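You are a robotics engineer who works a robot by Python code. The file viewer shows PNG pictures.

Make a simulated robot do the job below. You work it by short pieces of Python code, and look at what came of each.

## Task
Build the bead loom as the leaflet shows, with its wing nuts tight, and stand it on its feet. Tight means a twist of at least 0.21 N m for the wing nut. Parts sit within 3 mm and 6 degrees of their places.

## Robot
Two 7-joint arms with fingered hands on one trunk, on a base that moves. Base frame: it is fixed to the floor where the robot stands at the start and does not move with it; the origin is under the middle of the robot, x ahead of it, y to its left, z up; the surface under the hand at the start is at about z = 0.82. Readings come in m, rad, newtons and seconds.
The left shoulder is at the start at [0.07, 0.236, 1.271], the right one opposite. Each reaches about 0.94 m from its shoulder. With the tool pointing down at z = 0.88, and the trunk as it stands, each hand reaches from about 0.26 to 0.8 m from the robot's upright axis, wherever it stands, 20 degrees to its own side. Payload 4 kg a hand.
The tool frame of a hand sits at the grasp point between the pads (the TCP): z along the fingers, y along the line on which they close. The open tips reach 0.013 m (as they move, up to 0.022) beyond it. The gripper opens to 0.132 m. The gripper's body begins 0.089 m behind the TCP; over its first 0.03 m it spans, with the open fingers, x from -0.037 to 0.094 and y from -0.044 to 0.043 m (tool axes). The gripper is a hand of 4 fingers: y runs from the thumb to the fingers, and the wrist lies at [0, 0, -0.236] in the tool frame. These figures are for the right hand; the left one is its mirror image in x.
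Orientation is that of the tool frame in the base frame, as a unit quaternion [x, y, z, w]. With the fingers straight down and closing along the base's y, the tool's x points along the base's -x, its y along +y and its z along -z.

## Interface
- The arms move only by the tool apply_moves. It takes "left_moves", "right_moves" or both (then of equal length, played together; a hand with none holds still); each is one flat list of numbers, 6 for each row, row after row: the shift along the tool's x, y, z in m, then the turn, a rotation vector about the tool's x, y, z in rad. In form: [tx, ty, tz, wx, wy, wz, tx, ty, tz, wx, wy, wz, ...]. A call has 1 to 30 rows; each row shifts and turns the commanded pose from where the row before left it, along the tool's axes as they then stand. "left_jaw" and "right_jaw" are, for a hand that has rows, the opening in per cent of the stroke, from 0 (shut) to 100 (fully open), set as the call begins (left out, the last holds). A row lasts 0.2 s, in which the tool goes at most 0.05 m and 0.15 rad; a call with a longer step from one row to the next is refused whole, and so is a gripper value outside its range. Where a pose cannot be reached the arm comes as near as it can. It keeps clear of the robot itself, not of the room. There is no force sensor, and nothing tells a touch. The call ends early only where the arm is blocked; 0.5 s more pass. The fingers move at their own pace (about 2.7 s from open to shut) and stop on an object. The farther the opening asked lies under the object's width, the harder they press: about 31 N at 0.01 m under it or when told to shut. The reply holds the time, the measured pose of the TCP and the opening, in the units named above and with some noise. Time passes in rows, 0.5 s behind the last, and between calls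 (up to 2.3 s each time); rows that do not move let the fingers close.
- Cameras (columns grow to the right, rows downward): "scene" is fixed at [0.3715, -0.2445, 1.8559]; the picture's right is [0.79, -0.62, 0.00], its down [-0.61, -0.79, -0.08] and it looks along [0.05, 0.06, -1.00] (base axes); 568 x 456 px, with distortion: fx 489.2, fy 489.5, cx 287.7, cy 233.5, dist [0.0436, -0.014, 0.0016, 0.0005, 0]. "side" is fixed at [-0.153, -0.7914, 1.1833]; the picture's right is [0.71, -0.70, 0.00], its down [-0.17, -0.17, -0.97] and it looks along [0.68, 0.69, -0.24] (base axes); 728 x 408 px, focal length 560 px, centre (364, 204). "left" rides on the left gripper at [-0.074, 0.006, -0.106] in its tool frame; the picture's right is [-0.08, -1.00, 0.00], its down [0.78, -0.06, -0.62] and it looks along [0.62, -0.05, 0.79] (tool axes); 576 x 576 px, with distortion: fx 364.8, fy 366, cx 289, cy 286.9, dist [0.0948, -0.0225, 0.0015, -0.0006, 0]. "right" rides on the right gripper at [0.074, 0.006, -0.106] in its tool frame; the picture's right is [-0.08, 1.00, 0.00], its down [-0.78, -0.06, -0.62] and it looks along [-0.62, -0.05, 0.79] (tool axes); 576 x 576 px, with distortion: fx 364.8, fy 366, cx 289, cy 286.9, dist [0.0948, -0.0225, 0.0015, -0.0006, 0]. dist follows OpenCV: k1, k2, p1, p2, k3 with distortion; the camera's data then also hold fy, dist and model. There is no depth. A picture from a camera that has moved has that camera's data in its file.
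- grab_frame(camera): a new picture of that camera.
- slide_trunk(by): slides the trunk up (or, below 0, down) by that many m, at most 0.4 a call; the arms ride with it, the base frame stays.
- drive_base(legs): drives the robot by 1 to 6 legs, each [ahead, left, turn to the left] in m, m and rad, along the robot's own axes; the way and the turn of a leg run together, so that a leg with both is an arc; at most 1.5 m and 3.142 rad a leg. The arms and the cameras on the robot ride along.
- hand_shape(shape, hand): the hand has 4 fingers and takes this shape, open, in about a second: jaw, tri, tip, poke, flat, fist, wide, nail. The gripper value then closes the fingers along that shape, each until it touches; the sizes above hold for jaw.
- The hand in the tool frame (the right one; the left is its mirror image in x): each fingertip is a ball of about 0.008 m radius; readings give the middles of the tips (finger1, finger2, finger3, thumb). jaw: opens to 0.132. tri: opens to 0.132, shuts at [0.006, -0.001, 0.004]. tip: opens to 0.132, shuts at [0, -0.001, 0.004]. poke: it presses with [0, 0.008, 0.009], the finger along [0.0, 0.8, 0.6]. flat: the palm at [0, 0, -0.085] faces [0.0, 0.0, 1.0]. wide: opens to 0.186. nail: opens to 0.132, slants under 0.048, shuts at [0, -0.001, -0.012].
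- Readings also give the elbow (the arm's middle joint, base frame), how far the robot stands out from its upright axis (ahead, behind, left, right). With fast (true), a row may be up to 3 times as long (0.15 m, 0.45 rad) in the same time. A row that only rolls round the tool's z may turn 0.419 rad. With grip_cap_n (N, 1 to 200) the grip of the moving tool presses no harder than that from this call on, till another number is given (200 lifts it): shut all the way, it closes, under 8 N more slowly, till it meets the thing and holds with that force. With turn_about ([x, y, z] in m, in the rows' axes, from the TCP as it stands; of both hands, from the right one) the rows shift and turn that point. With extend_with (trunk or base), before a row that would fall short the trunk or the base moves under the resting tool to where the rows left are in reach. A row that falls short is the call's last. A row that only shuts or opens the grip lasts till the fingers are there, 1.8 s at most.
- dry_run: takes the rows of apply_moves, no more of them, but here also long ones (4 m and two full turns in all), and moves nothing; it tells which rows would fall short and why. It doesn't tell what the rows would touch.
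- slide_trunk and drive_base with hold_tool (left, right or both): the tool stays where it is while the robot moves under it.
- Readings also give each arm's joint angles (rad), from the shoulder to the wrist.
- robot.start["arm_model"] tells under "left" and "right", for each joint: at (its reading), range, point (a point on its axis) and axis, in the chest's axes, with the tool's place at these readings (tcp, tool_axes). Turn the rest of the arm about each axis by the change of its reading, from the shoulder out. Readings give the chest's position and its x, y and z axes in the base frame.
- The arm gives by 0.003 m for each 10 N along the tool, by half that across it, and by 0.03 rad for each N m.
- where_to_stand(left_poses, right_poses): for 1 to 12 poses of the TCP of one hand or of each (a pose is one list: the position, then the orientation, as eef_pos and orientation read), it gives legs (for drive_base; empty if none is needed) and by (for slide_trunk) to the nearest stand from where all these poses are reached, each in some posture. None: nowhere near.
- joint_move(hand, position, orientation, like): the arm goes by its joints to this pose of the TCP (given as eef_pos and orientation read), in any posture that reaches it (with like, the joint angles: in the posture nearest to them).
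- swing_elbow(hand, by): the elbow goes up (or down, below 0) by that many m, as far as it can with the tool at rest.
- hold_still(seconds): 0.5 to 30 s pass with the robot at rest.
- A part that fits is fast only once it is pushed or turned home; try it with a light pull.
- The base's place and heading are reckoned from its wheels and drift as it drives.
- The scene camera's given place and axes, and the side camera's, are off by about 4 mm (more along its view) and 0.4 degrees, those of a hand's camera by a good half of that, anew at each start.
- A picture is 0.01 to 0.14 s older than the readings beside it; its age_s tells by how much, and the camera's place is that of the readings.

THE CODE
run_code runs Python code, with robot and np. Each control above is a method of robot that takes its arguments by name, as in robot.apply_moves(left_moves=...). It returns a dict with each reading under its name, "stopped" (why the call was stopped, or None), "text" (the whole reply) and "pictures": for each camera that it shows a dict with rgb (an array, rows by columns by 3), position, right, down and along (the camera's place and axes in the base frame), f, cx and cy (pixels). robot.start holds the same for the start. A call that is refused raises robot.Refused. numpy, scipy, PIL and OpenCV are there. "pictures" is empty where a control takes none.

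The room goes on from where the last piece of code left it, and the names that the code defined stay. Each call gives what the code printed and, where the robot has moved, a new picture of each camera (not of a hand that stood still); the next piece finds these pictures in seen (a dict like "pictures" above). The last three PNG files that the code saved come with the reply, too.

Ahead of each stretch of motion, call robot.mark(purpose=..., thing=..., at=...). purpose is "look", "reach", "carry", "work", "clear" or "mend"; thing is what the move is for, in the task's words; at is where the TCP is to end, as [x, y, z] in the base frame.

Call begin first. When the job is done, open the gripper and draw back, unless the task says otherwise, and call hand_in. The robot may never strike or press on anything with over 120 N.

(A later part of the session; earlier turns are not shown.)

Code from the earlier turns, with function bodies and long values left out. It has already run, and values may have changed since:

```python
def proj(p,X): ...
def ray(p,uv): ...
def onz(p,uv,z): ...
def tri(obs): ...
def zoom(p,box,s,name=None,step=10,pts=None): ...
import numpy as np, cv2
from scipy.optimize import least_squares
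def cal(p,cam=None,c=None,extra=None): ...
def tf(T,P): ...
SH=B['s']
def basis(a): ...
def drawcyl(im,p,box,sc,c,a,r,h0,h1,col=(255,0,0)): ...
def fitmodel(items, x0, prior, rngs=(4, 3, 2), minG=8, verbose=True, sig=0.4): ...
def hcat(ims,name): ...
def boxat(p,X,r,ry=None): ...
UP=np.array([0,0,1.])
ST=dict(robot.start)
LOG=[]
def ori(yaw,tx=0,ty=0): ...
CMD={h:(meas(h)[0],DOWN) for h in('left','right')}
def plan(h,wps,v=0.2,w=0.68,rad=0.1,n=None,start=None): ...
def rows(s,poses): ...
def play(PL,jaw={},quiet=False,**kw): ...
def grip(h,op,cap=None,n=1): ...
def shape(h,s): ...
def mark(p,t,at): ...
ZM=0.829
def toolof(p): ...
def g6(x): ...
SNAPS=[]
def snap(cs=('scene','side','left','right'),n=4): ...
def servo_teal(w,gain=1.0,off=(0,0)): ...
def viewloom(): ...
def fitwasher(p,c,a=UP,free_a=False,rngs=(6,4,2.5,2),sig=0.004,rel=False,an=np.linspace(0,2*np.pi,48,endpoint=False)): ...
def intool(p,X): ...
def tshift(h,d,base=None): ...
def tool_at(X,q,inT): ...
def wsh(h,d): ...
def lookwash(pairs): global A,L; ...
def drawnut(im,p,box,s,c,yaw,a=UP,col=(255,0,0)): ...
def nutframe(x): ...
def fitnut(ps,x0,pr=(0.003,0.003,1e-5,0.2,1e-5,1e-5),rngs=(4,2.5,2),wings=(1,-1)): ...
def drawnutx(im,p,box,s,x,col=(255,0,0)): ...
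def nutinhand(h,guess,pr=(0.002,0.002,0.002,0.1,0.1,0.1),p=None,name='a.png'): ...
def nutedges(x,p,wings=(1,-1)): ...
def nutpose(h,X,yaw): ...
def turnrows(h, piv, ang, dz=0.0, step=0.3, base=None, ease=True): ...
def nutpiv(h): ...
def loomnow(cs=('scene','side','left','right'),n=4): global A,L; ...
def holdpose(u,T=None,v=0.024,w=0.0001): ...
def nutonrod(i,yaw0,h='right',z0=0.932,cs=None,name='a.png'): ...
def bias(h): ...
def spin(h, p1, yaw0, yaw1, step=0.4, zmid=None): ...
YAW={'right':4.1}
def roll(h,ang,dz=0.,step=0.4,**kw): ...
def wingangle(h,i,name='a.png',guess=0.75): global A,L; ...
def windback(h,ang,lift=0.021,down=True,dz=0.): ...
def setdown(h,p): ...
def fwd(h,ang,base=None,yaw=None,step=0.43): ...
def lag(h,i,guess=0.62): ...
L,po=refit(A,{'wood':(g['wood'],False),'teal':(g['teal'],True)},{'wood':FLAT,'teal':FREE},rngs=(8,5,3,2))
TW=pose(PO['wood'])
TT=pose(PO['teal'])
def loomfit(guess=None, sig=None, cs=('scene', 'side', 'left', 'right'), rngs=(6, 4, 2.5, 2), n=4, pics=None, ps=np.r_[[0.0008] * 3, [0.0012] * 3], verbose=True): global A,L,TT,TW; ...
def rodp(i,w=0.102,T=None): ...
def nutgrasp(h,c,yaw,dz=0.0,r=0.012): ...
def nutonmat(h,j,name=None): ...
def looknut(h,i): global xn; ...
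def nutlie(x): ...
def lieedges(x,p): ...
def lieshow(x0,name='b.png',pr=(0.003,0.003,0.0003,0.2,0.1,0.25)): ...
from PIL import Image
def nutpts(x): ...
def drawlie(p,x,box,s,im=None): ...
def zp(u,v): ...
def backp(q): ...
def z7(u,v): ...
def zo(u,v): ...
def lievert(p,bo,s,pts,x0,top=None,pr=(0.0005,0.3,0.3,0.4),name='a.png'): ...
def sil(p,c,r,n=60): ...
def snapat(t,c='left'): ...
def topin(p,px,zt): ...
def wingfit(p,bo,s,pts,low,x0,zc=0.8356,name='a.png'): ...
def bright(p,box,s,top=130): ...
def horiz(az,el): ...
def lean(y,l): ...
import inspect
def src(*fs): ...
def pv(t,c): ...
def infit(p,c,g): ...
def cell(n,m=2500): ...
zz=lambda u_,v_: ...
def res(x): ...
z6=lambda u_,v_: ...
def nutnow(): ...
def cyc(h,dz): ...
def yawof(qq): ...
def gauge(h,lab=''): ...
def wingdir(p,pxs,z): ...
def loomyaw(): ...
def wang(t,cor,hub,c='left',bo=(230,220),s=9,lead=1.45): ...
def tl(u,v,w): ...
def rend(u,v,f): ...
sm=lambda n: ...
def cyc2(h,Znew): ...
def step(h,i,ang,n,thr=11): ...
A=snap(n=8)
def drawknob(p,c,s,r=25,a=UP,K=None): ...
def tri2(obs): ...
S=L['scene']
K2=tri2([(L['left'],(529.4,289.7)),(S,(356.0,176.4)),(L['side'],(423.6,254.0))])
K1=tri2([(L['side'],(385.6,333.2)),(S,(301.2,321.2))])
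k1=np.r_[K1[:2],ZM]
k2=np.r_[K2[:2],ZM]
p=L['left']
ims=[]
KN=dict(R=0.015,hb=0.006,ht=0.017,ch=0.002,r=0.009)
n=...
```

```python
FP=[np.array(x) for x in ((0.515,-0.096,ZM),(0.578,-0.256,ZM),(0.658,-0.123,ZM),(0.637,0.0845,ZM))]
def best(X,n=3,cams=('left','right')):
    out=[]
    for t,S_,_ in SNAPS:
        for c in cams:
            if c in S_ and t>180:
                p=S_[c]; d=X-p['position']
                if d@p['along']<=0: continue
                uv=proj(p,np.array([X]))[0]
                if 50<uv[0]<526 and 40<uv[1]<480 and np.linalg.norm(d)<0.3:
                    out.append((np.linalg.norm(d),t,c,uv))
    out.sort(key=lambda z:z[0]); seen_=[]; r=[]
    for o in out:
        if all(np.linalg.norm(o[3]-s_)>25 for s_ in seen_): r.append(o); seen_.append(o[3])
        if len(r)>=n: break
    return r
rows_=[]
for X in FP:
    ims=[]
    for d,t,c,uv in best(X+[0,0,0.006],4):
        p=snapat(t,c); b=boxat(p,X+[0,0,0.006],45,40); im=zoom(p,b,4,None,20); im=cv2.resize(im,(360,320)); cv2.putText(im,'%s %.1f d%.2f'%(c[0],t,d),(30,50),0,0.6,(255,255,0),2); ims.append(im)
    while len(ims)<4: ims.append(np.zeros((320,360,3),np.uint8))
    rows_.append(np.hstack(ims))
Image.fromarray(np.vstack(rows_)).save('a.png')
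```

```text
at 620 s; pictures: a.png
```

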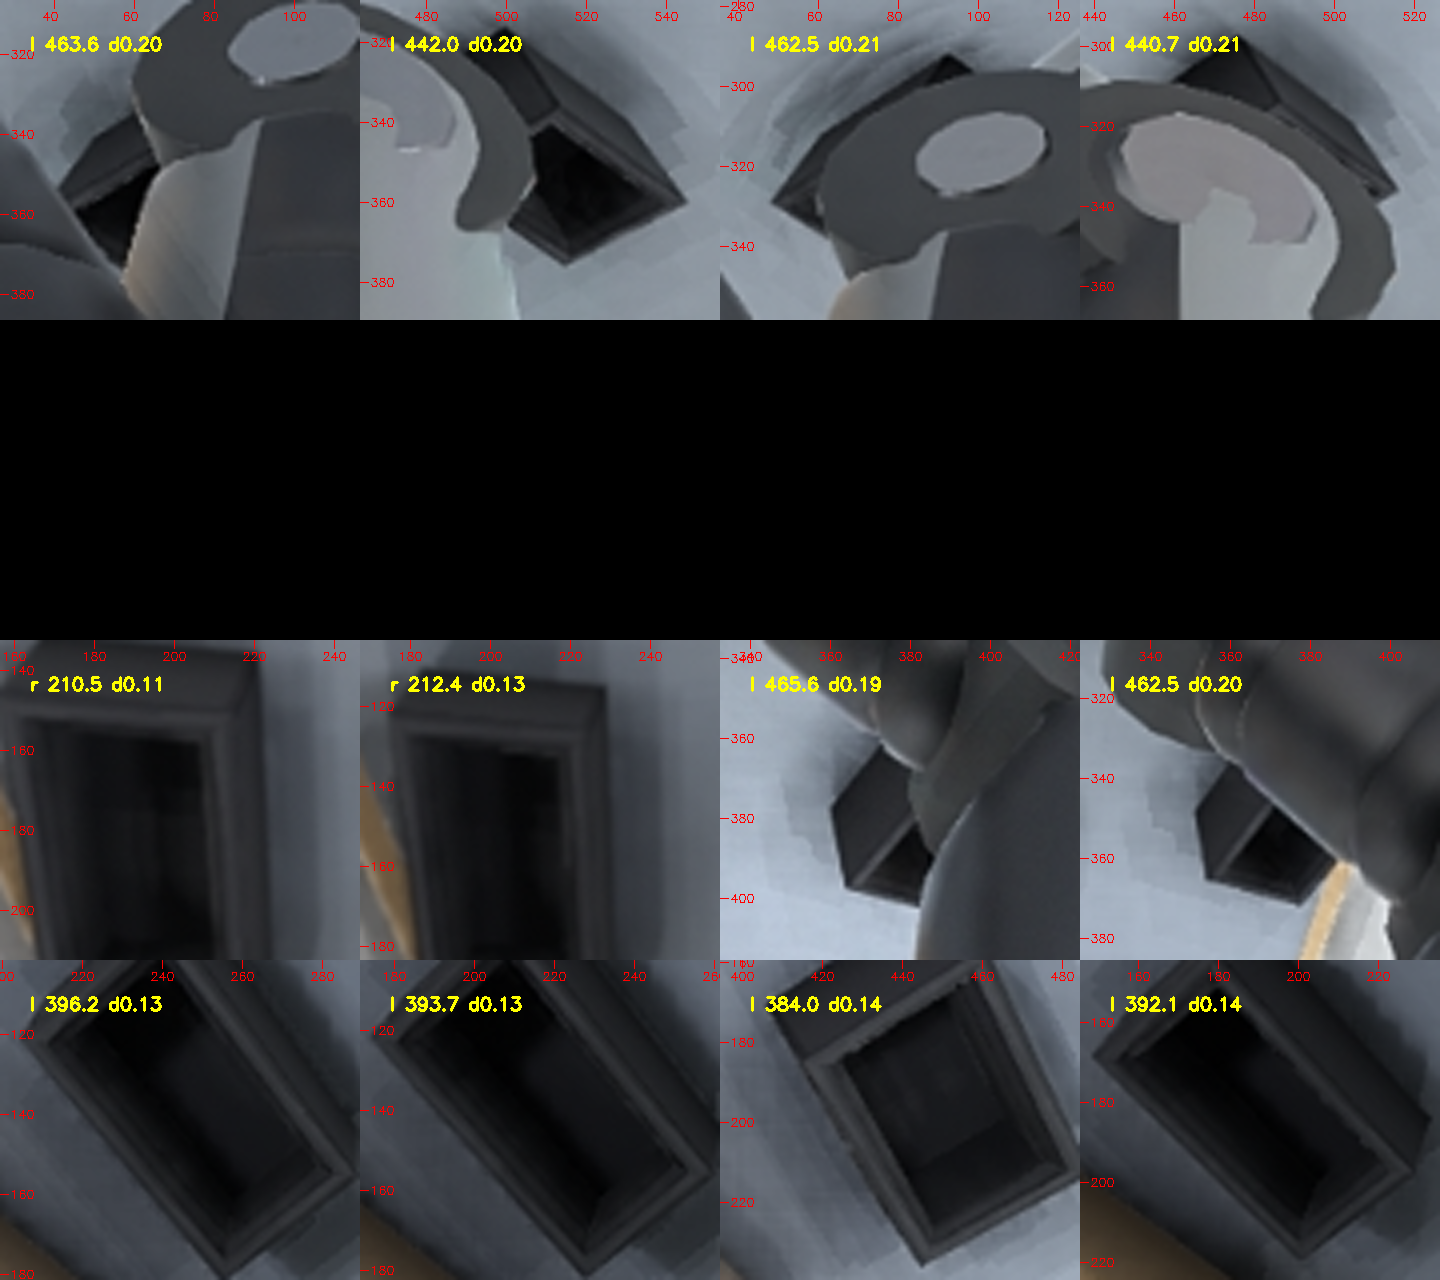

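```python
def bright(im,g=0.55): return (255*(im/255.)**g).astype(np.uint8)
pa=snapat(384.0); pb=snapat(392.1)
ba=np.array([395,135,500,245]); bb=np.array([135,120,245,230])
hcat([bright(zoom(pa,ba,8,None,10)),bright(zoom(pb,bb,8,None,10))],'a.png')
```

```text
at 620 s; pictures: a.png
```

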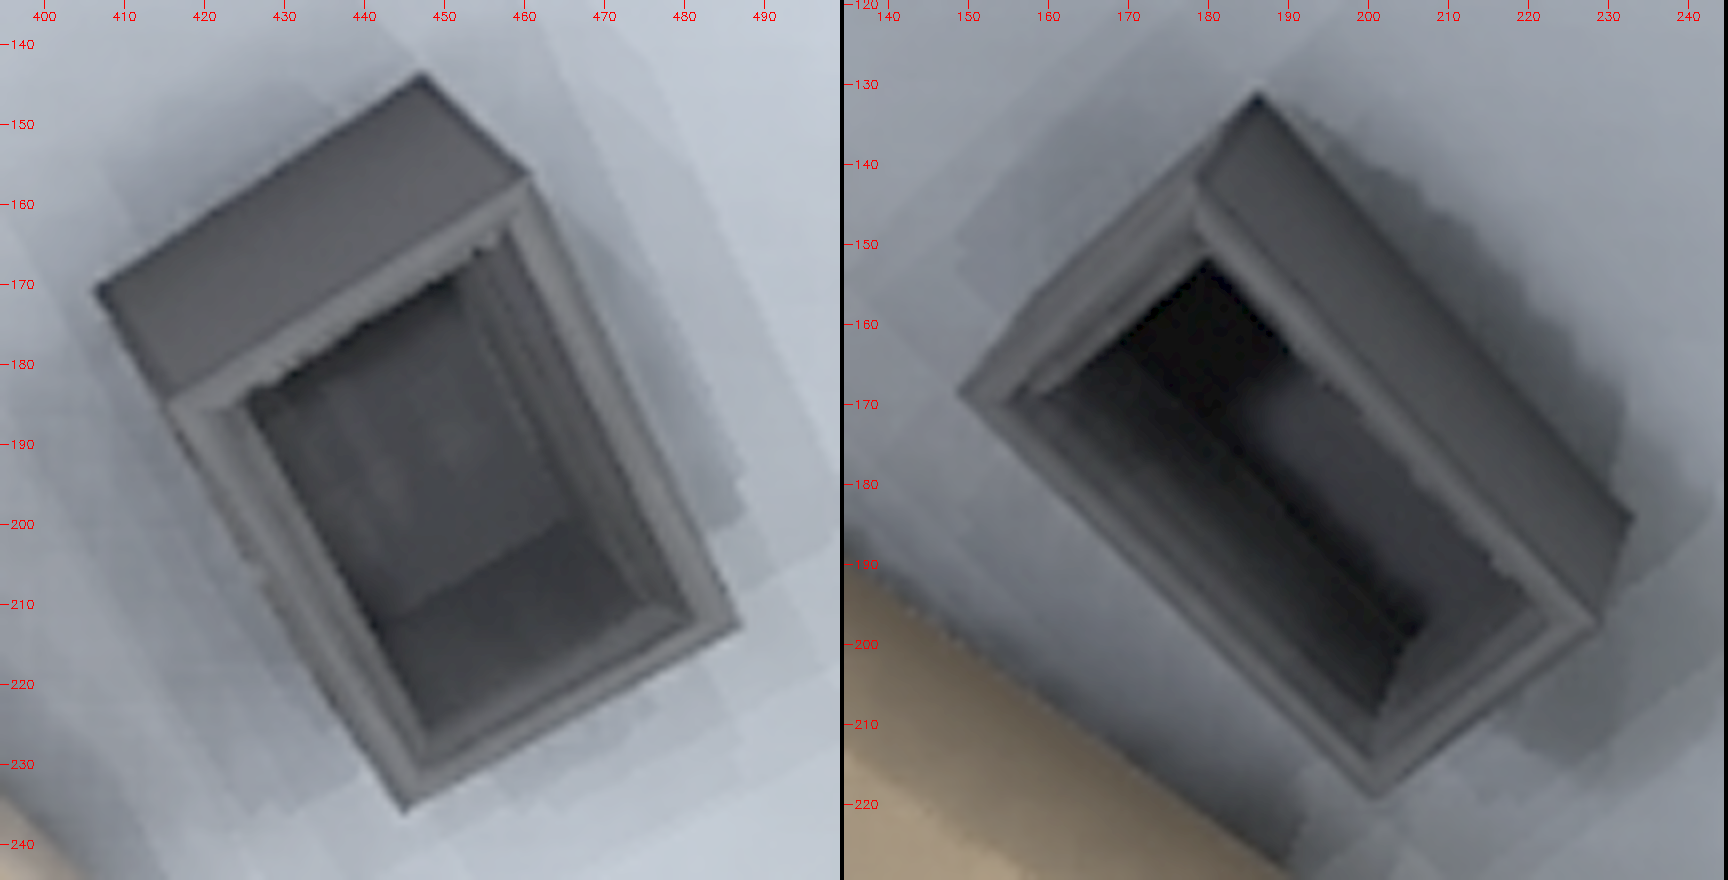

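```python
za=lambda q_:np.array([ba[0]+q_[0]/8-0.5,ba[1]+q_[1]/8-0.5]); zb=lambda q_:np.array([bb[0]+q_[0]/8-0.5,bb[1]+q_[1]/8-0.5])
for p,z_,tops,bots in ((pa,za,[(168,405),(530,175),(742,627),(406,812)],[((95,290),0),((423,72),1)]),(pb,zb,[(114,390),(353,178),(758,625),(532,802)],[((414,90),1),((792,515),2)])):
    from scipy.optimize import minimize_scalar
    f=lambda H:sum(np.sum((onz(p,z_(tops[i]),0.8285+H)-onz(p,z_(b_),0.8285))[:2]**2) for b_,i in bots)
    H=minimize_scalar(f,bounds=(0.005,0.02),method='bounded').x; C=np.array([onz(p,z_(q_),0.8285+H) for q_ in tops]); print('H',round(H*1000,1),'sides',(np.linalg.norm(C-np.roll(C,1,0),axis=1)*1000).round(1),C.mean(0).round(4),'dir',np.arctan2(*(C[2]-C[1]+C[3]-C[0])[1::-1]))
    if p is pa:
        M=np.array([onz(p,z_(q_),0.8285+H) for q_ in [(205,415),(510,228),(697,622),(420,765)]]); print('mouth',(np.linalg.norm(M-np.roll(M,1,0),axis=1)*1000).round(1))
        e1=C[2]-C[1]+C[3]-C[0]; e1/=np.linalg.norm(e1); e2=np.cross(UP,e1)
        for nm,qs in (('cav',[(243,405),(655,603),(428,730)]),('floor',[(565,518),(385,625)])):
            for dz in ((0.001,0.0015,0.002) if nm=='cav' else (0.008,0.009,0.010,0.011)):
                print(nm,dz,[(((onz(p,z_(q_),0.8285+H-dz)-C.mean(0))@np.c_[e1,e2])*1000).round(1).tolist() for q_ in qs])
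print(SH)
```

```text
H 11.8 sides [23.  14.1 23.  13.9] [0.6363 0.0876 0.8403] dir -0.27843730260365696
mouth [20.  11.8 20.2 11.2]
cav 0.001 [[-9.2, -4.7], [9.0, 4.8], [9.0, -4.6]]
cav 0.0015 [[-8.9, -4.7], [9.4, 4.8], [9.4, -4.6]]
cav 0.002 [[-8.6, -4.7], [9.8, 4.9], [9.8, -4.6]]
floor 0.008 [[7.9, 4.2], [8.1, -3.7]]
floor 0.009 [[8.6, 4.3], [8.7, -3.7]]
floor 0.01 [[9.3, 4.4], [9.4, -3.6]]
floor 0.011 [[10.0, 4.5], [10.1, -3.5]]
H 11.9 sides [23.4 14.3 23.2 14.2] [0.6364 0.0875 0.8404] dir -0.2843670226634962
{'L': 0.14, 'H': 0.048, 'PH': 0.078, 'PW': 0.032, 'NC': 0.124, 'NW': 0.0103, 'ND': 0.01, 'TC': 0.11, 'TW': 0.018, 'TH': 0.014, 'T': 0.009, 'RU': 0.122, 'RV': 0.018, 'RV2': 0.018, 'HU': 0.068, 'HV': 0.026, 'rs': 0.003, 'rb': 0.0049}
at 620 s; pictures: none, as the robot has not moved
```

```python
FT=dict(a=0.0116,b=0.0071,H=0.012)
def footpts(x,z0=None):
    c=np.array(x[:3]); e1=np.array([np.cos(x[3]),np.sin(x[3]),0]); e2=np.array([-e1[1],e1[0],0]); a=UP.copy().astype(float)
    if len(x)>4:
        a=np.array([x[4],x[5],1.]); a/=np.linalg.norm(a); e1=e1-a*(e1@a); e1/=np.linalg.norm(e1); e2=np.cross(a,e1)
    B=[c+i*FT['a']*e1+j*FT['b']*e2 for i,j in((1,1),(-1,1),(-1,-1),(1,-1))]; return np.array(B),np.array(B)+a*FT['H'],e1,e2,a
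def drawfoot(im,p,box,s,x,col=(255,0,0)):
    B,T_,e1,e2,a=footpts(x); f=lambda Q:((proj(p,Q)-box[:2]+0.5)*s*16-8).astype(np.int32)
    for Q in (B,T_): cv2.polylines(im,[f(Q)],True,col,1,cv2.LINE_AA,4)
    for k in range(4): cv2.polylines(im,[f(np.array([B[k],T_[k]]))],False,col,1,cv2.LINE_AA,4)
    return im
def footedges(x,p,ns=6):
    # silhouette edges of the box: (points, outward normals, tangents)
    B,T_,e1,e2,a=footpts(x); o=p['position']; X=[];N=[];Tn=[]; nrm=[e2,-e1,-e2,e1]; ts=(np.arange(ns)+0.7)/(ns+0.4)
    vis=[(o-B[k])@nrm[k]>0 for k in range(4)]; vt=(o-T_[0])@a>0
    for k in range(4):
        k2=(k+1)%4; t=(B[k2]-B[k]); t=t/np.linalg.norm(t)
        for Q,sg,on in ((T_,1,vis[k]!=vt),(B,-1,vis[k]!=(not vt))):
            if on:
                for s_ in ts: X.append(Q[k]+(Q[k2]-Q[k])*s_); N.append((nrm[k]+sg*a)/1.414); Tn.append(t)
        if vis[k]!=vis[k2]:
            for s_ in (0.25,0.5,0.75): X.append(B[k2]+a*FT['H']*s_); N.append((nrm[k]+nrm[k2])/1.414); Tn.append(a)
    return np.array(X),np.array(N),np.array(Tn)
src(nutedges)
from matplotlib.path import Path as _P
```

```text
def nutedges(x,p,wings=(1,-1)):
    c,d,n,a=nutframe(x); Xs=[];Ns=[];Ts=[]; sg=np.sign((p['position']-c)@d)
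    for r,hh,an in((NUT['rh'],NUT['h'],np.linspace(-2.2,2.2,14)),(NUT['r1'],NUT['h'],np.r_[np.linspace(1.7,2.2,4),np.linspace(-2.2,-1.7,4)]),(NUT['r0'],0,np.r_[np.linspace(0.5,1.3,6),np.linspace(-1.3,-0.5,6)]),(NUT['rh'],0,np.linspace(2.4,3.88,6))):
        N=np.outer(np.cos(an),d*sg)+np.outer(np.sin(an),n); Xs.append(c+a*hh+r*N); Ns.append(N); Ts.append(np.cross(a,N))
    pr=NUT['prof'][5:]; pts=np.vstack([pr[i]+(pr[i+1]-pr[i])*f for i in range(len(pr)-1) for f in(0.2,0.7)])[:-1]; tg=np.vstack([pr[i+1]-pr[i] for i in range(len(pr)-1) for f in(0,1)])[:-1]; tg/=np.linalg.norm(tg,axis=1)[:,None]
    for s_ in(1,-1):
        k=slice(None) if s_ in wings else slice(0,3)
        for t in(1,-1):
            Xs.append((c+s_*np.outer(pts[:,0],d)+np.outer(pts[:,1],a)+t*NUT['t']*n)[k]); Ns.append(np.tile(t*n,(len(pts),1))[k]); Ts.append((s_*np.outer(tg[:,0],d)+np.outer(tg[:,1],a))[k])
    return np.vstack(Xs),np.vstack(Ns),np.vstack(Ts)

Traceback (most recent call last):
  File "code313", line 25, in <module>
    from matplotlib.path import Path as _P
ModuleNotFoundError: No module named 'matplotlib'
at 620 s; pictures: none, as the robot has not moved
```

```python
def fitfoot(ps,x0,pr=(0.003,0.003,1e-5,0.3),rngs=(4,3,2,1.5),verbose=True):
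    return fitmodel([(p,footedges) for p in ps],x0,pr,rngs,verbose=verbose)
def scorefoot(p,x):
    # darkness inside the outline against a ring round it
    B,T_,*_=footpts(x); uv=proj(p,np.vstack([B,T_])); bx=np.r_[np.floor(uv.min(0))-5,np.ceil(uv.max(0))+5].astype(int); s=4
    im=cv2.resize(p['rgb'][bx[1]:bx[3],bx[0]:bx[2]].mean(2).astype(np.float32),None,fx=s,fy=s,interpolation=cv2.INTER_CUBIC)
    m=np.zeros(im.shape,np.uint8); cv2.fillConvexPoly(m,cv2.convexHull(((uv-bx[:2]+0.5)*s*16-8).astype(np.int32)),1,8,4); ring=cv2.dilate(m,np.ones((9,9),np.uint8))-m
    return im[ring>0].mean()-im[m>0].mean()
A=snap(n=10); S=A['scene']; FX=[]; ims=[]
for k,X in enumerate(FP):
    c=max(((scorefoot(S,np.r_[X[0]+dx,X[1]+dy,ZM,y]),dx,dy,y) for dx in np.arange(-0.008,0.0081,0.002) for dy in np.arange(-0.008,0.0081,0.002) for y in np.arange(0,3.14,0.2)))
    x=fitfoot([S],np.r_[X[0]+c[1],X[1]+c[2],ZM,c[3]],rngs=(2,1.5,1.5)); FX.append(x); print(k,x.round(4))
    box=boxat(S,x[:3]+[0,0,0.006],14,14); ims.append(drawfoot(zoom(S,box,14,None,10),S,box,14,x))
hcat(ims,'a.png')
p=cal(A['left']); x=fitfoot([L['left']],FX[0],rngs=(6,4,3,2)); print(x); box=boxat(L['left'],x[:3]+[0,0,0.006],40,40); Image.fromarray(drawfoot(bright(zoom(L['left'],box,7,None,10)),L['left'],box,7,x)).save('b.png')
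```

```text
fit: [('scene', 30, 0.07)]
0 [ 0.5159 -0.0962  0.829   0.5872]
  fit: [('scene', 30, 0.12)]
1 [ 0.5806 -0.2534  0.829   0.8657]
  fit: [('scene', 30, 0.25)]
2 [ 0.6605 -0.123   0.829   1.1136]
  fit: [('scene', 30, 0.14)]
3 [0.6357 0.0884 0.829  2.8266]
  fit: [('left', 30, 0.21)]
[ 0.5167 -0.0964  0.829   0.5487]
at 620 s; pictures: a.png, b.png
```

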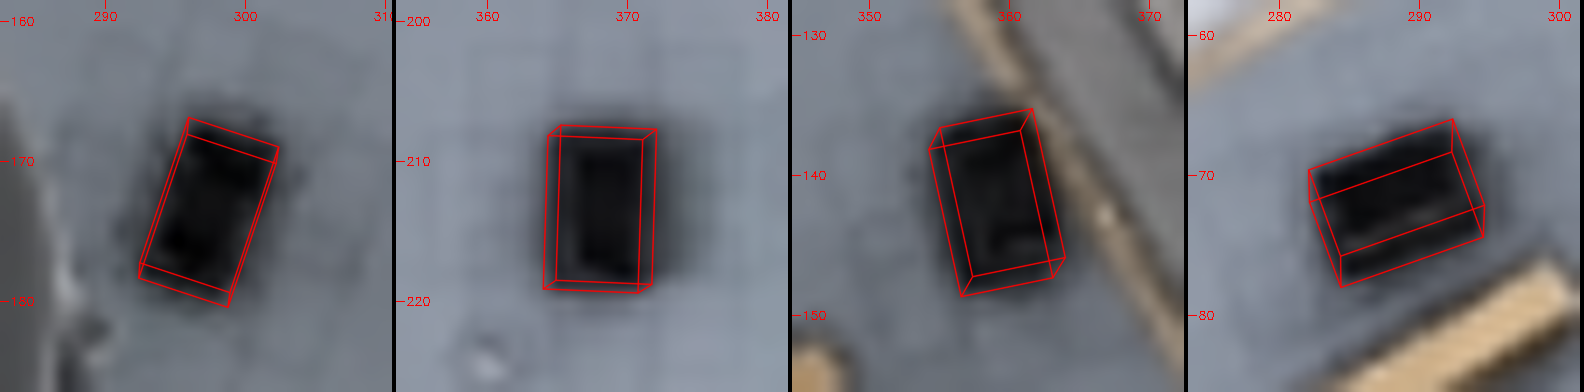

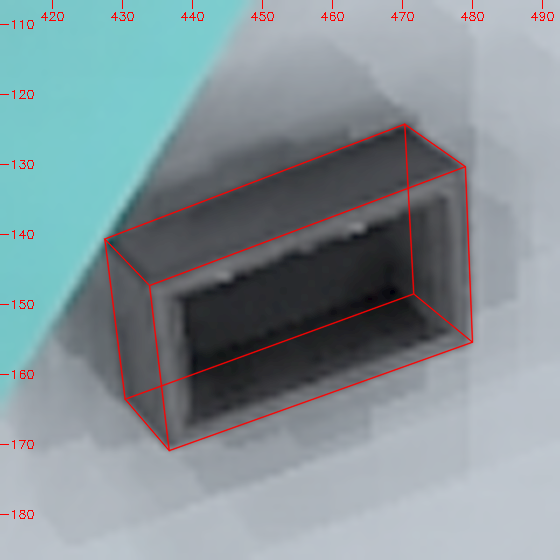

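```python
FX[0][:]=[0.5165,-0.0963,ZM,0.55]; FX[3][:]=[0.6364,0.0876,ZM,-0.28]
def topview(p,z=ZM+0.006,x0=0.30,x1=0.72,y0=-0.50,y1=0.20,s=2400):
    ys=y1-np.arange(int((y1-y0)*s))/s; xs=x1-np.arange(int((x1-x0)*s))/s
    Y,X=np.meshgrid(ys,xs); uv=proj(p,np.c_[X.ravel(),Y.ravel(),np.full(X.size,z)]).reshape(*X.shape,2).astype(np.float32)
    im=cv2.remap(p['rgb'],uv[...,0],uv[...,1],cv2.INTER_CUBIC); f=lambda x,y:(int((y1-y)*s),int((x1-x)*s))
    for x in np.arange(0.35,0.71,0.05): cv2.putText(im,'%.2f'%x,(2,f(x,0)[1]+4),0,0.45,(255,0,0),1); cv2.line(im,(40,f(x,0)[1]),(50,f(x,0)[1]),(255,0,0))
    for y in np.arange(-0.45,0.2,0.05): cv2.putText(im,'%.2f'%y,(f(0,y)[0]-18,14),0,0.45,(255,0,0),1); cv2.line(im,(f(0,y)[0],18),(f(0,y)[0],28),(255,0,0))
    return im,f
im,f2=topview(A['scene'])
def rect(c,yaw):
    u=np.array([np.sin(yaw),-np.cos(yaw),0]); v=np.array([np.cos(yaw),np.sin(yaw),0]); c=np.r_[c,ZM]
    return [c+u*0.11*i+v*0.0445*j for i,j in((-1,-1),(-1,1),(1,-1),(1,1))],u,v
def drawrect(im,c,yaw,col):
    Q,u,v=rect(c,yaw)
    for q_ in Q:
        B=footpts(np.r_[q_,yaw+np.pi/2])[0]; cv2.polylines(im,[np.array([f2(*b[:2]) for b in B])],True,col,1)
    for j in(-1,1): cv2.line(im,f2(*(np.r_[c,0]+u*0.14+v*0.0445*j)[:2]),f2(*(np.r_[c,0]-u*0.14+v*0.0445*j)[:2]),col,1)
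out=[(-140,0),(-119,0),(-119,-14),(-101,-14),(-101,0),(101,0),(101,-14),(119,-14),(119,0),(140,0),(140,78),(108,78),(108,48),(-108,48),(-108,78),(-140,78)]
cv2.polylines(im,[np.array([f2(*tf(TW,[a/1000,b/1000,0])[:2]) for a,b in out])],True,(255,255,0),1)
drawrect(im,(0.575,-0.078),-0.12,(0,255,0))
Image.fromarray(im).save('a.png')
```

```text
at 620 s; pictures: a.png
```

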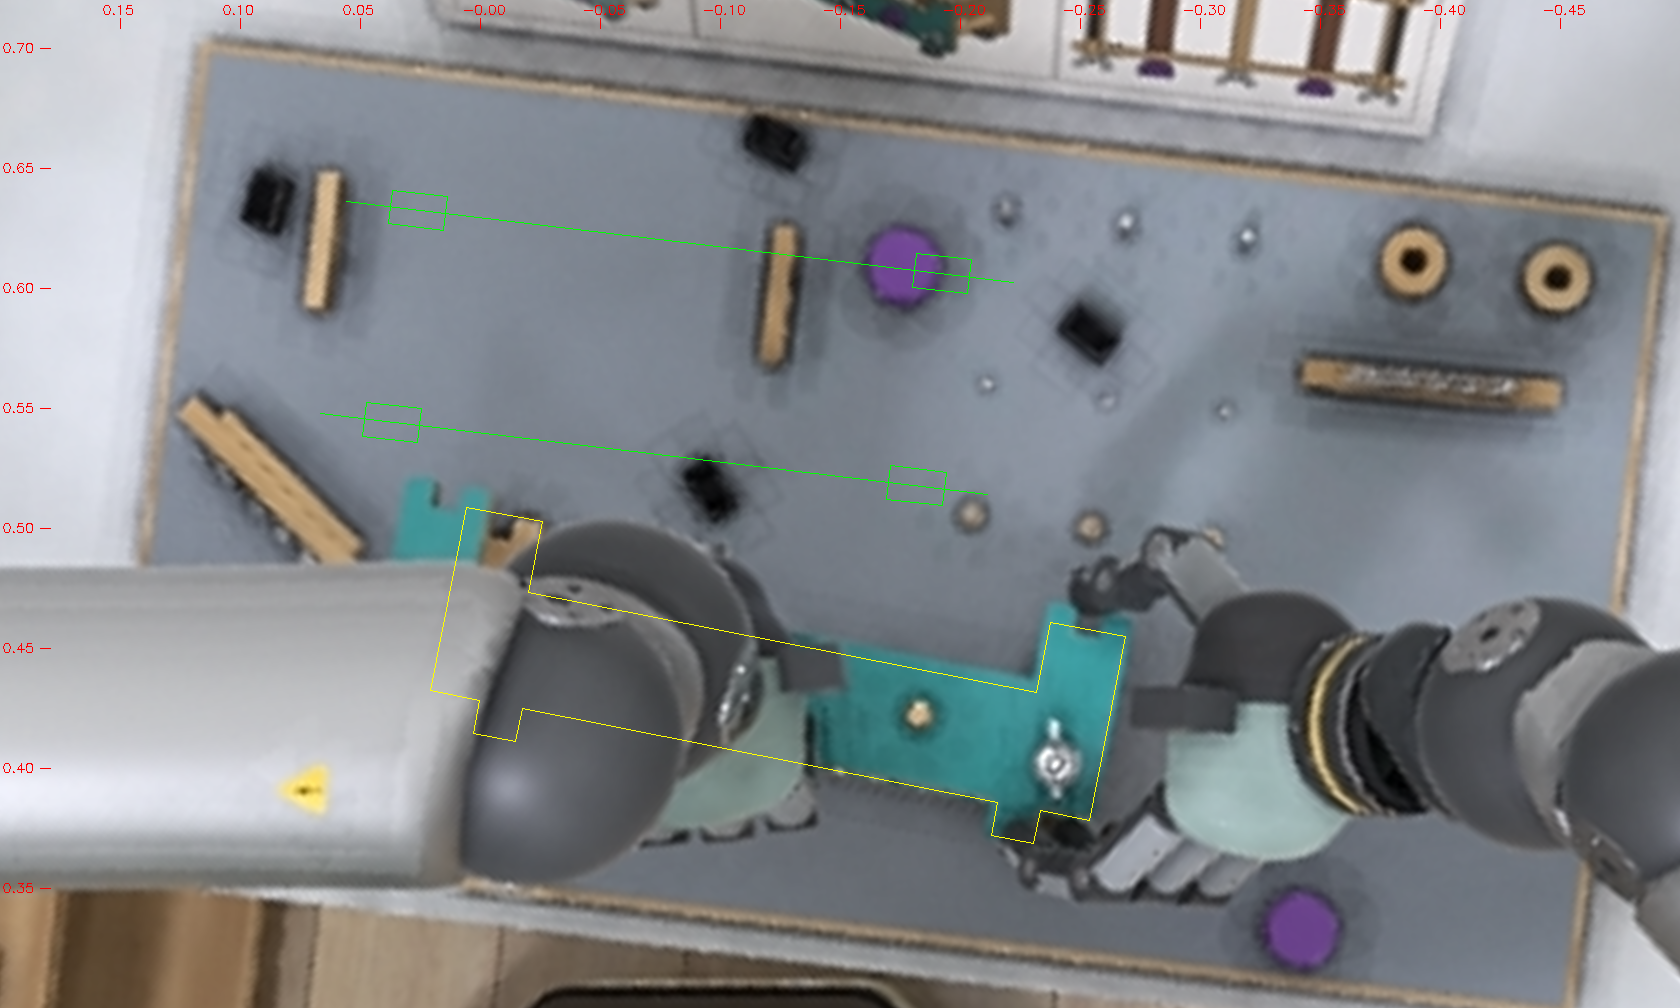

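```python
RC,RY=np.array([0.582,-0.083]),-0.09
P,q=CMD['left']; y0=YAW['left']
PLf=[(P,q),(P,q),(P+[0,0,0.001],ori(y0+0.2)),(P+[0,0,0.006],ori(y0+0.4)),(P+[0,0,0.018],ori(y0+0.45)),(P+[0.004,0.004,0.034],ori(y0+0.4))]
wl=[(np.array([0.54,0.0,0.985]),ori(1.6)),(np.array([0.633,0.085,0.93]),ori(1.29))]
PLf+=plan('left',wl,v=0.2,rad=0.06,start=PLf[-1])
P,q=CMD['right']; U=TT[:3,0]; yk=1.40
gk=tool_at(np.r_[k1[:2],ZM+0.0158]-np.array([-0.001,0.0005,0.0005]),ori(yk),[0.009,0,0])
PR=[(P,q)]*4+plan('right',[(P+U*0.03+[0,0,0.012],q,0.08),(gk[0]+[0.01,-0.01,0.085],gk[1])],v=0.12,rad=0.04)
n=max(len(PR),len(PLf)); PR+=[PR[-1]]*(n-len(PR)); PLf+=[PLf[-1]]*(n-len(PLf))
r_=robot.dry_run(left_moves=[float(z) for z in rows(CMD['left'],PLf).ravel()],right_moves=[float(z) for z in rows(CMD['right'],PR).ravel()]); print(r_['text'],n); assert 'every row' in r_['text']
mark('clear','wing nut',PLf[-1][0])
play({'left':PLf,'right':PR},{'left':0.014,'right':0.098},fast=True,grip_cap_n=20); YAW['left']=1.29; YAW['right']=yk
mark('reach','knob',gk[0])
shape('right','tri')
loomfit(sig=[0.003,0.003,0.0003,0.002,0.002,0.02],n=4,cs=('scene','side'))
```

```text
every row is in reach
left fingertips at the last pose, as now bent (base frame): [[0.628, 0.112, 0.926], [0.618, 0.091, 0.925], [0.615, 0.068, 0.926], [0.645, 0.083, 0.927]]
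right fingertips at the last pose, as now bent (base frame): [[0.297, -0.358, 0.923], [0.301, -0.335, 0.924], [0.303, -0.312, 0.924], [0.393, -0.351, 0.924]] 15
t 624.2 rows 15
left pos [0.6314 0.0863 0.9305] err mm [-1.6  1.3  0.5] rot err mrad [-4.  2. -3.] open 0.0143 j [ 1.85  0.13 -2.22  1.22 -1.07  0.46 -0.74]
right pos [ 0.3446 -0.3413  0.9288] err mm [-1.   1.5 -0.5] rot err mrad [4.8 6.7 5.1] open 0.0979 j [ 1.9   1.33 -2.04  2.38 -1.41 -0.05 -0.38]
None 0.1305 [[ 0.0226  0.0736  0.004 ]
 [-0.0002  0.0743  0.0049]
 [-0.0235  0.0986 -0.0095]
 [ 0.0003 -0.0735  0.0037]]
  [('scene', 0, 2, 0.16), ('scene', 1, 179, 0.09), ('side', 0, 64, 0.09), ('side', 1, 75, 0.16)]
  loom [ 0.4051 -0.1168  0.838 ] u [-0.198 -0.98   0.001] v [ 0.98  -0.198 -0.001] w [0.001 0.001 1.   ] moved [ 0.2  0.   0.2 -1.4 -0.4 -5.2]
at 625 s; pictures: scene, right, left, side
```

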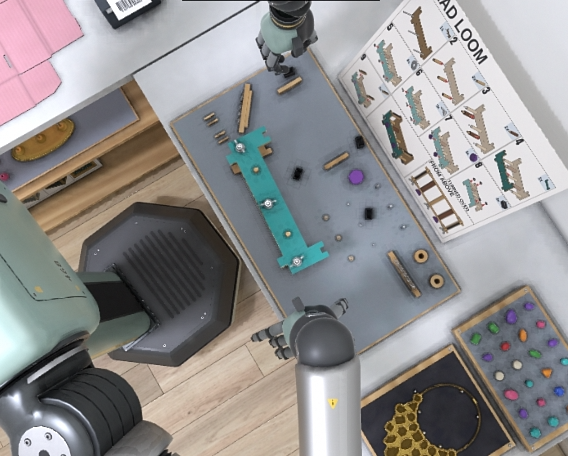

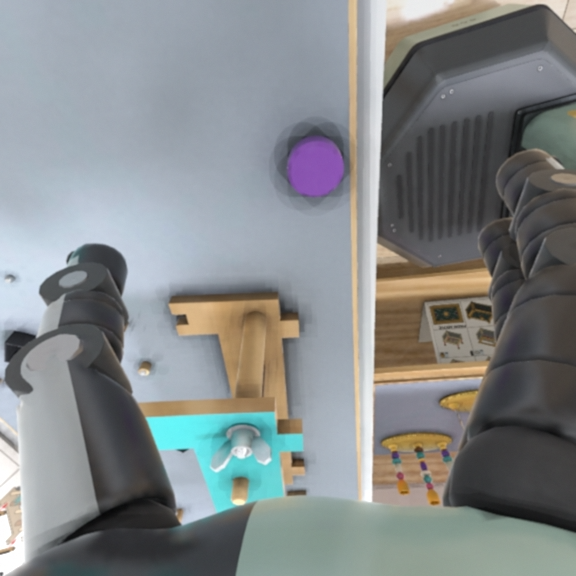

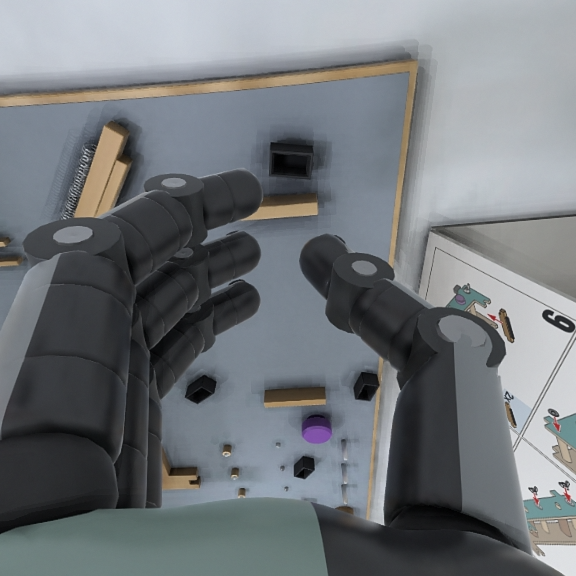

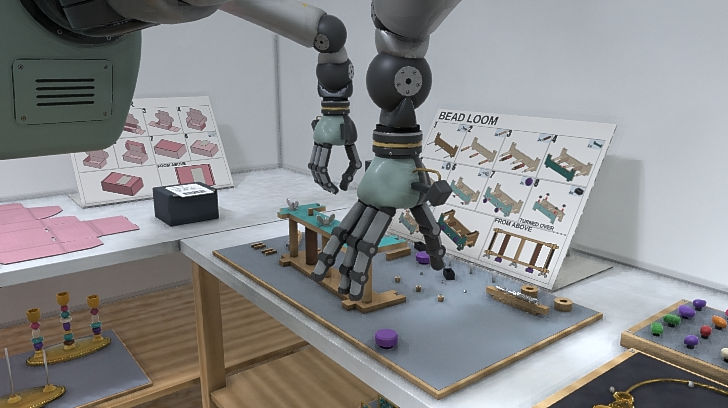

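```python
def knobedges(x,p):
    c=np.array(x[:3]); a=np.array([x[3],x[4],1.]); a/=np.linalg.norm(a); o=p['position']-c; e=o-a*(o@a); e/=np.linalg.norm(e); f=np.cross(a,e); Xs=[];Ns=[];Ts=[]
    for r,hh,an in((KN['R']-KN['ch'],KN['ht'],np.linspace(-1.4,1.4,12)),(KN['R'],KN['ht']-KN['ch'],np.r_[np.linspace(-1.5,1.5,10),np.linspace(1.75,2.3,4),np.linspace(-2.3,-1.75,4)]),(KN['R'],KN['hb'],np.linspace(-1.3,1.3,12)),(KN['R']-KN['ch'],KN['ht'],np.linspace(2.6,3.68,6))):
        N=np.outer(np.cos(an),e)+np.outer(np.sin(an),f); Xs.append(c+a*hh+r*N); Ns.append(N); Ts.append(np.cross(a,N))
    return np.vstack(Xs),np.vstack(Ns),np.vstack(Ts)
def fitknob(ps,x0,pr=(0.003,0.003,1e-4,1e-4,1e-4),rngs=(3,2,1.5)): return fitmodel([(p,knobedges) for p in ps],x0,pr,rngs)
A=snap(('right',),5); p=A['right']; c=onz(p,np.array([315.5,167.5]),ZM+0.017)
xk=fitknob([p],np.r_[c[:2],ZM,0,0]); print(xk.round(4),k1); T=toolof(p); print('bias',T[:3,3]-CMD['right'][0])
Image.fromarray(drawknob(p,xk[:3],8,40)).save('a.png')
h='right'; br=np.array([-0.001,0.0007,0.0005])
gk=tool_at(np.r_[xk[:2],ZM+0.0160]-br,ori(yk),[0.009,0,0]); P=CMD[h][0]
ps=[(np.r_[(P+(gk[0]-P)*k)[:2],z],ori(yk)) for k,z in zip((0.2,0.5,0.8,1,1,1,1,1,1,1),np.r_[P[2]-np.array([3,10,19,29,39,48,56,62])*0.001,gk[0][2]+0.013,gk[0][2]+0.008])]
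mark('reach','knob',gk[0])
play({h:ps},{h:0.042})
A=snap(('right',),4); p=A['right']; xk=fitknob([p],xk); ci=intool(p,xk[:3]); print('in tool',ci.round(4),np.array(ST['right_fingertips']))
Image.fromarray(drawknob(p,xk[:3],4,90)).save('b.png')
```

```text
fit: [('right', 37, 0.85)]
[ 0.3317 -0.3412  0.829  -0.     -0.    ] [ 0.3331 -0.3412  0.829 ]
bias [-0.0011  0.0023 -0.0005]
t 627.6 rows 10
right pos [ 0.3312 -0.3317  0.8513] err mm [-3.1  1.3 -1.2] rot err mrad [4.8 6.7 5.1] open 0.0419 j [ 1.71  1.26 -2.16  2.31 -1.2  -0.26 -0.42]
  fit: [('right', 29, 1.13)]
in tool [ 0.0104 -0.002   0.0227] [[ 0.0228  0.0292  0.0052]
 [ 0.0005  0.0293  0.0053]
 [-0.023   0.1025 -0.0117]
 [-0.0003 -0.0303  0.0044]]
at 628 s; pictures: scene, right, side, a.png, b.png
```

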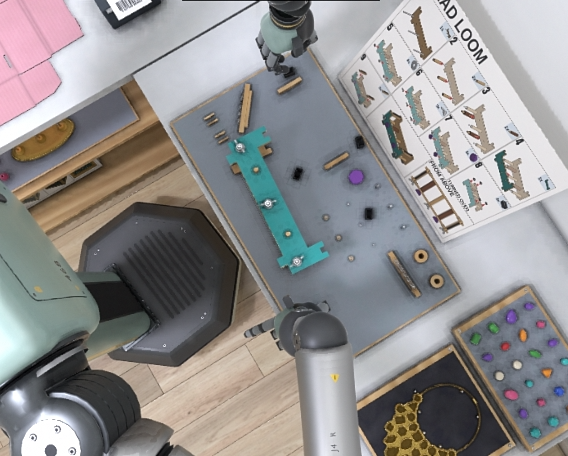

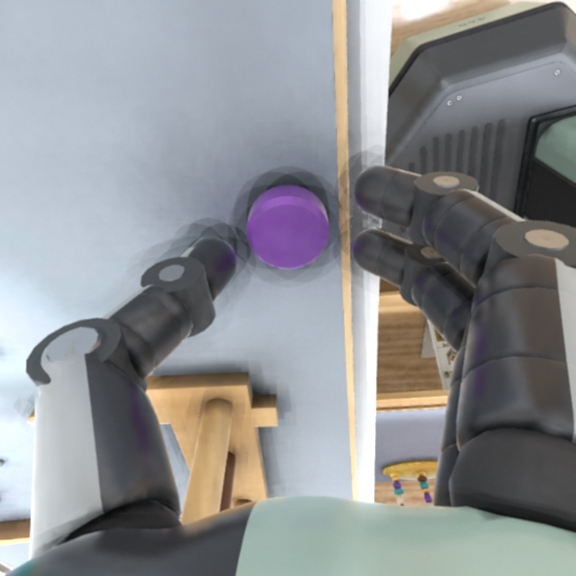

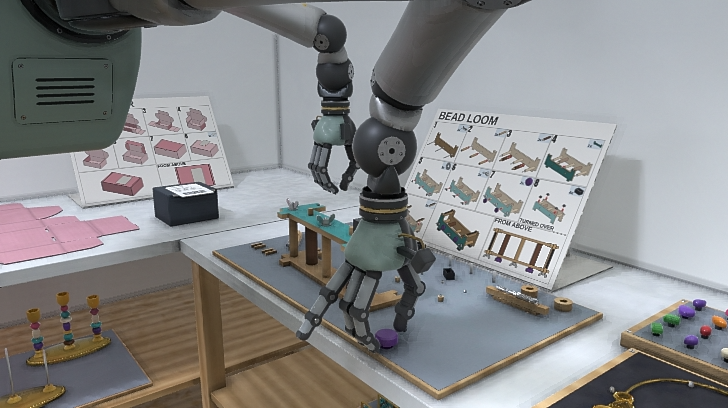

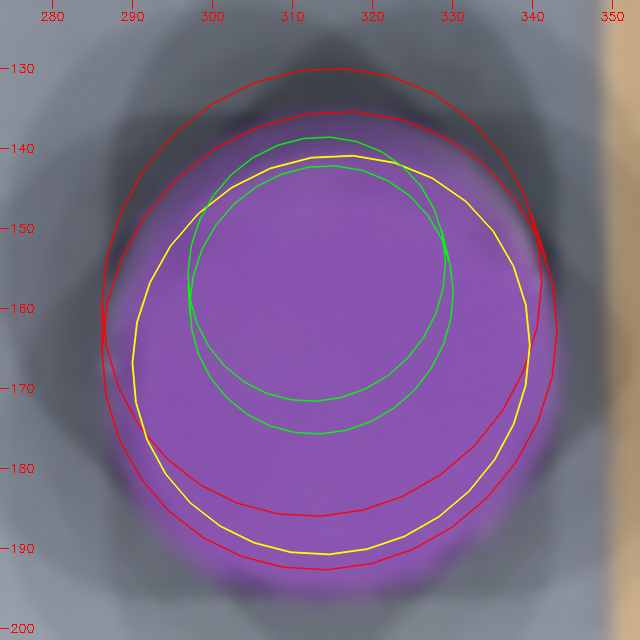

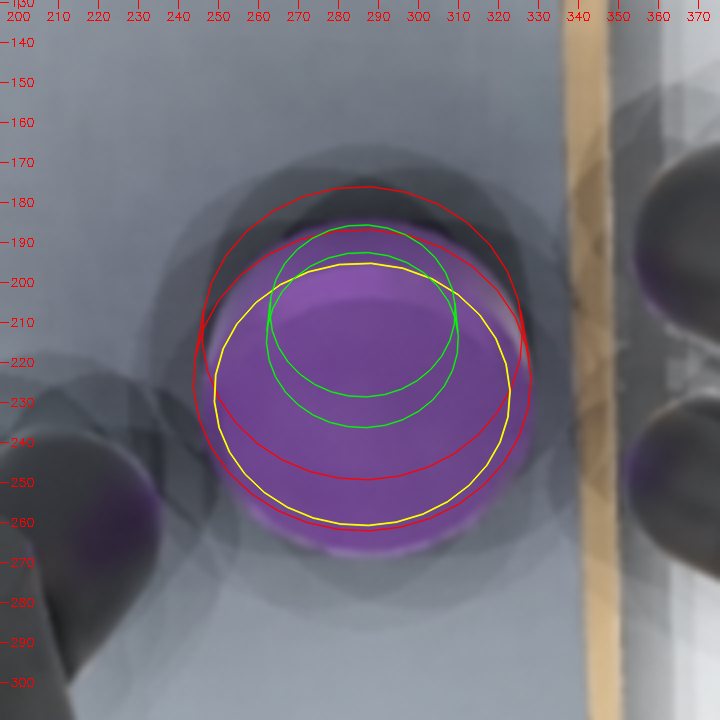

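```python
def knobhull(p,x,K=None):
    K=K or KN; c=np.array(x[:3]); a=np.array([x[3],x[4],1.]); a/=np.linalg.norm(a); e,f,_=basis(a); an=np.linspace(0,2*np.pi,72,endpoint=False); N=np.outer(np.cos(an),e)+np.outer(np.sin(an),f)
    Q=np.vstack([c+a*hh+r*N for r,hh in((K['R']-K['ch'],K['ht']),(K['R'],K['ht']-K['ch']),(K['R'],K['hb']))]); uv=proj(p,Q)
    from scipy.spatial import ConvexHull
    return ConvexHull(uv).equations
def purple(p,X,r):
    box=boxat(p,X,r,r); box=np.clip(box,0,[p['rgb'].shape[1],p['rgb'].shape[0]]*2); im=p['rgb'][box[1]:box[3],box[0]:box[2]].astype(np.float32); s=4
    ch=((im[...,0]+im[...,2])/2-im[...,1])/(im.mean(2)+25); ch=cv2.resize(ch,None,fx=s,fy=s,interpolation=cv2.INTER_CUBIC); m=(ch>0.55*np.percentile(ch,92)).astype(np.uint8)
    cs,_=cv2.findContours(m,cv2.RETR_EXTERNAL,cv2.CHAIN_APPROX_NONE); c=max(cs,key=cv2.contourArea)[:,0,:].astype(float)
    return ((c+0.5)/s-0.5+box[:2])[::max(1,len(c)//80)]
def fitknob(ps,x0,pr=(0.004,0.004,1e-4,1e-4,1e-4),off=0.12):
    x0=np.array(x0,float); C=[purple(p,x0[:3]+[0,0,0.011],int(0.026*p['f']/np.linalg.norm(p['position']-x0[:3]))+3) for p in ps]
    def res(x,split=False):
        r=[(np.c_[c,np.ones(len(c))]@knobhull(p,x).T).max(1)+off for p,c in zip(ps,C)]
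        if split: return r
        r=np.concatenate(r)/0.5; return np.r_[np.sign(r)*np.sqrt(np.log1p(r*r)),(x-x0)/pr]
    x=x0.copy()
    x[:2]=least_squares(lambda y:np.concatenate(res(np.r_[y,x0[2:]],True)),x0[:2],x_scale=0.001,loss='soft_l1').x
    x=least_squares(res,x,x_scale=[.001,.001,.001,.05,.05]).x; print('  knob fit',[(p['cam'],round(float(np.median(r)),2),round(float(np.median(np.abs(r))),2)) for p,r in zip(ps,res(x,True))]); return x
xk=fitknob([p],xk); ci=intool(p,xk[:3]); print(xk.round(4),'in tool',ci.round(4))
xz=fitknob([p],xk,pr=(0.004,0.004,0.004,1e-4,1e-4)); print(xz.round(4),intool(p,xz[:3]).round(4))
Image.fromarray(drawknob(p,xk[:3],6,60)).save('b.png')
```

```text
knob fit [('right', -0.42, 0.42)]
[ 0.3323 -0.3382  0.8288  0.      0.    ] in tool [ 0.0075 -0.0018  0.0229]
  knob fit [('right', -0.01, 0.27)]
[ 0.3325 -0.3377  0.8277  0.      0.    ] [ 0.0069 -0.0019  0.024 ]
at 628 s; pictures: b.png
```

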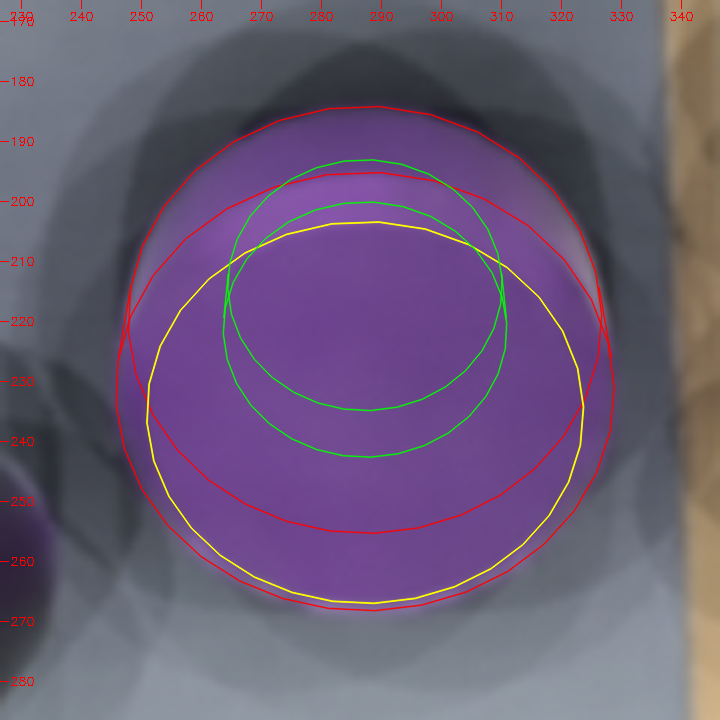

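```python
b=CMD[h]
play({h:[tshift(h,[-0.0018,-0.0018,0.004],b),tshift(h,[-0.002,-0.0019,0.0070],b)]},quiet=True)
grip(h,0.020,15)
mark('carry','knob',tf(TT,[0.059,0.026,0.03]))
b=CMD[h]; play({h:[wsh(h,[0,0,z]) for z in (4,14,28)]})
A=snap(('right','side'),3); p=A['right']; T=toolof(p)
xk=fitknob([p],np.r_[tf(T,[0.0095,0,0.0158]),0,0],pr=(0.004,0.004,0.001,1e-4,1e-4)); print(intool(p,xk[:3]).round(4),ST['right_fingertips'])
hcat([drawknob(p,xk[:3],5,75),drawknob(A['side'],xk[:3],12,30)],'a.png')
```

```text
t 629.7 rows 1
right pos [ 0.3355 -0.33    0.8461] err mm [-1.   1.4  0.6] rot err mrad [4.8 6.7 5.1] open 0.0228 j [ 1.7   1.25 -2.16  2.3  -1.18 -0.27 -0.43]
[[ 0.0228  0.0175  0.0042]
 [ 0.0006  0.0183  0.0051]
 [-0.0232  0.0947 -0.0054]
 [ 0.0003 -0.0192  0.0025]]
t 630.8 rows 3
right pos [ 0.3345 -0.3305  0.8736] err mm [-2.   0.9  0.1] rot err mrad [6.1 5.2 3.8] open 0.023 j [ 1.76  1.28 -2.12  2.35 -1.26 -0.22 -0.39]
  knob fit [('right', -0.0, 0.38)]
[0.0082 0.0004 0.0181] [[0.0228, 0.0175, 0.0042], [0.0006, 0.0183, 0.0051], [-0.0231, 0.0804, 0.002], [-0.0001, -0.0197, 0.0024]]
at 631 s; pictures: scene, right, side, a.png
```

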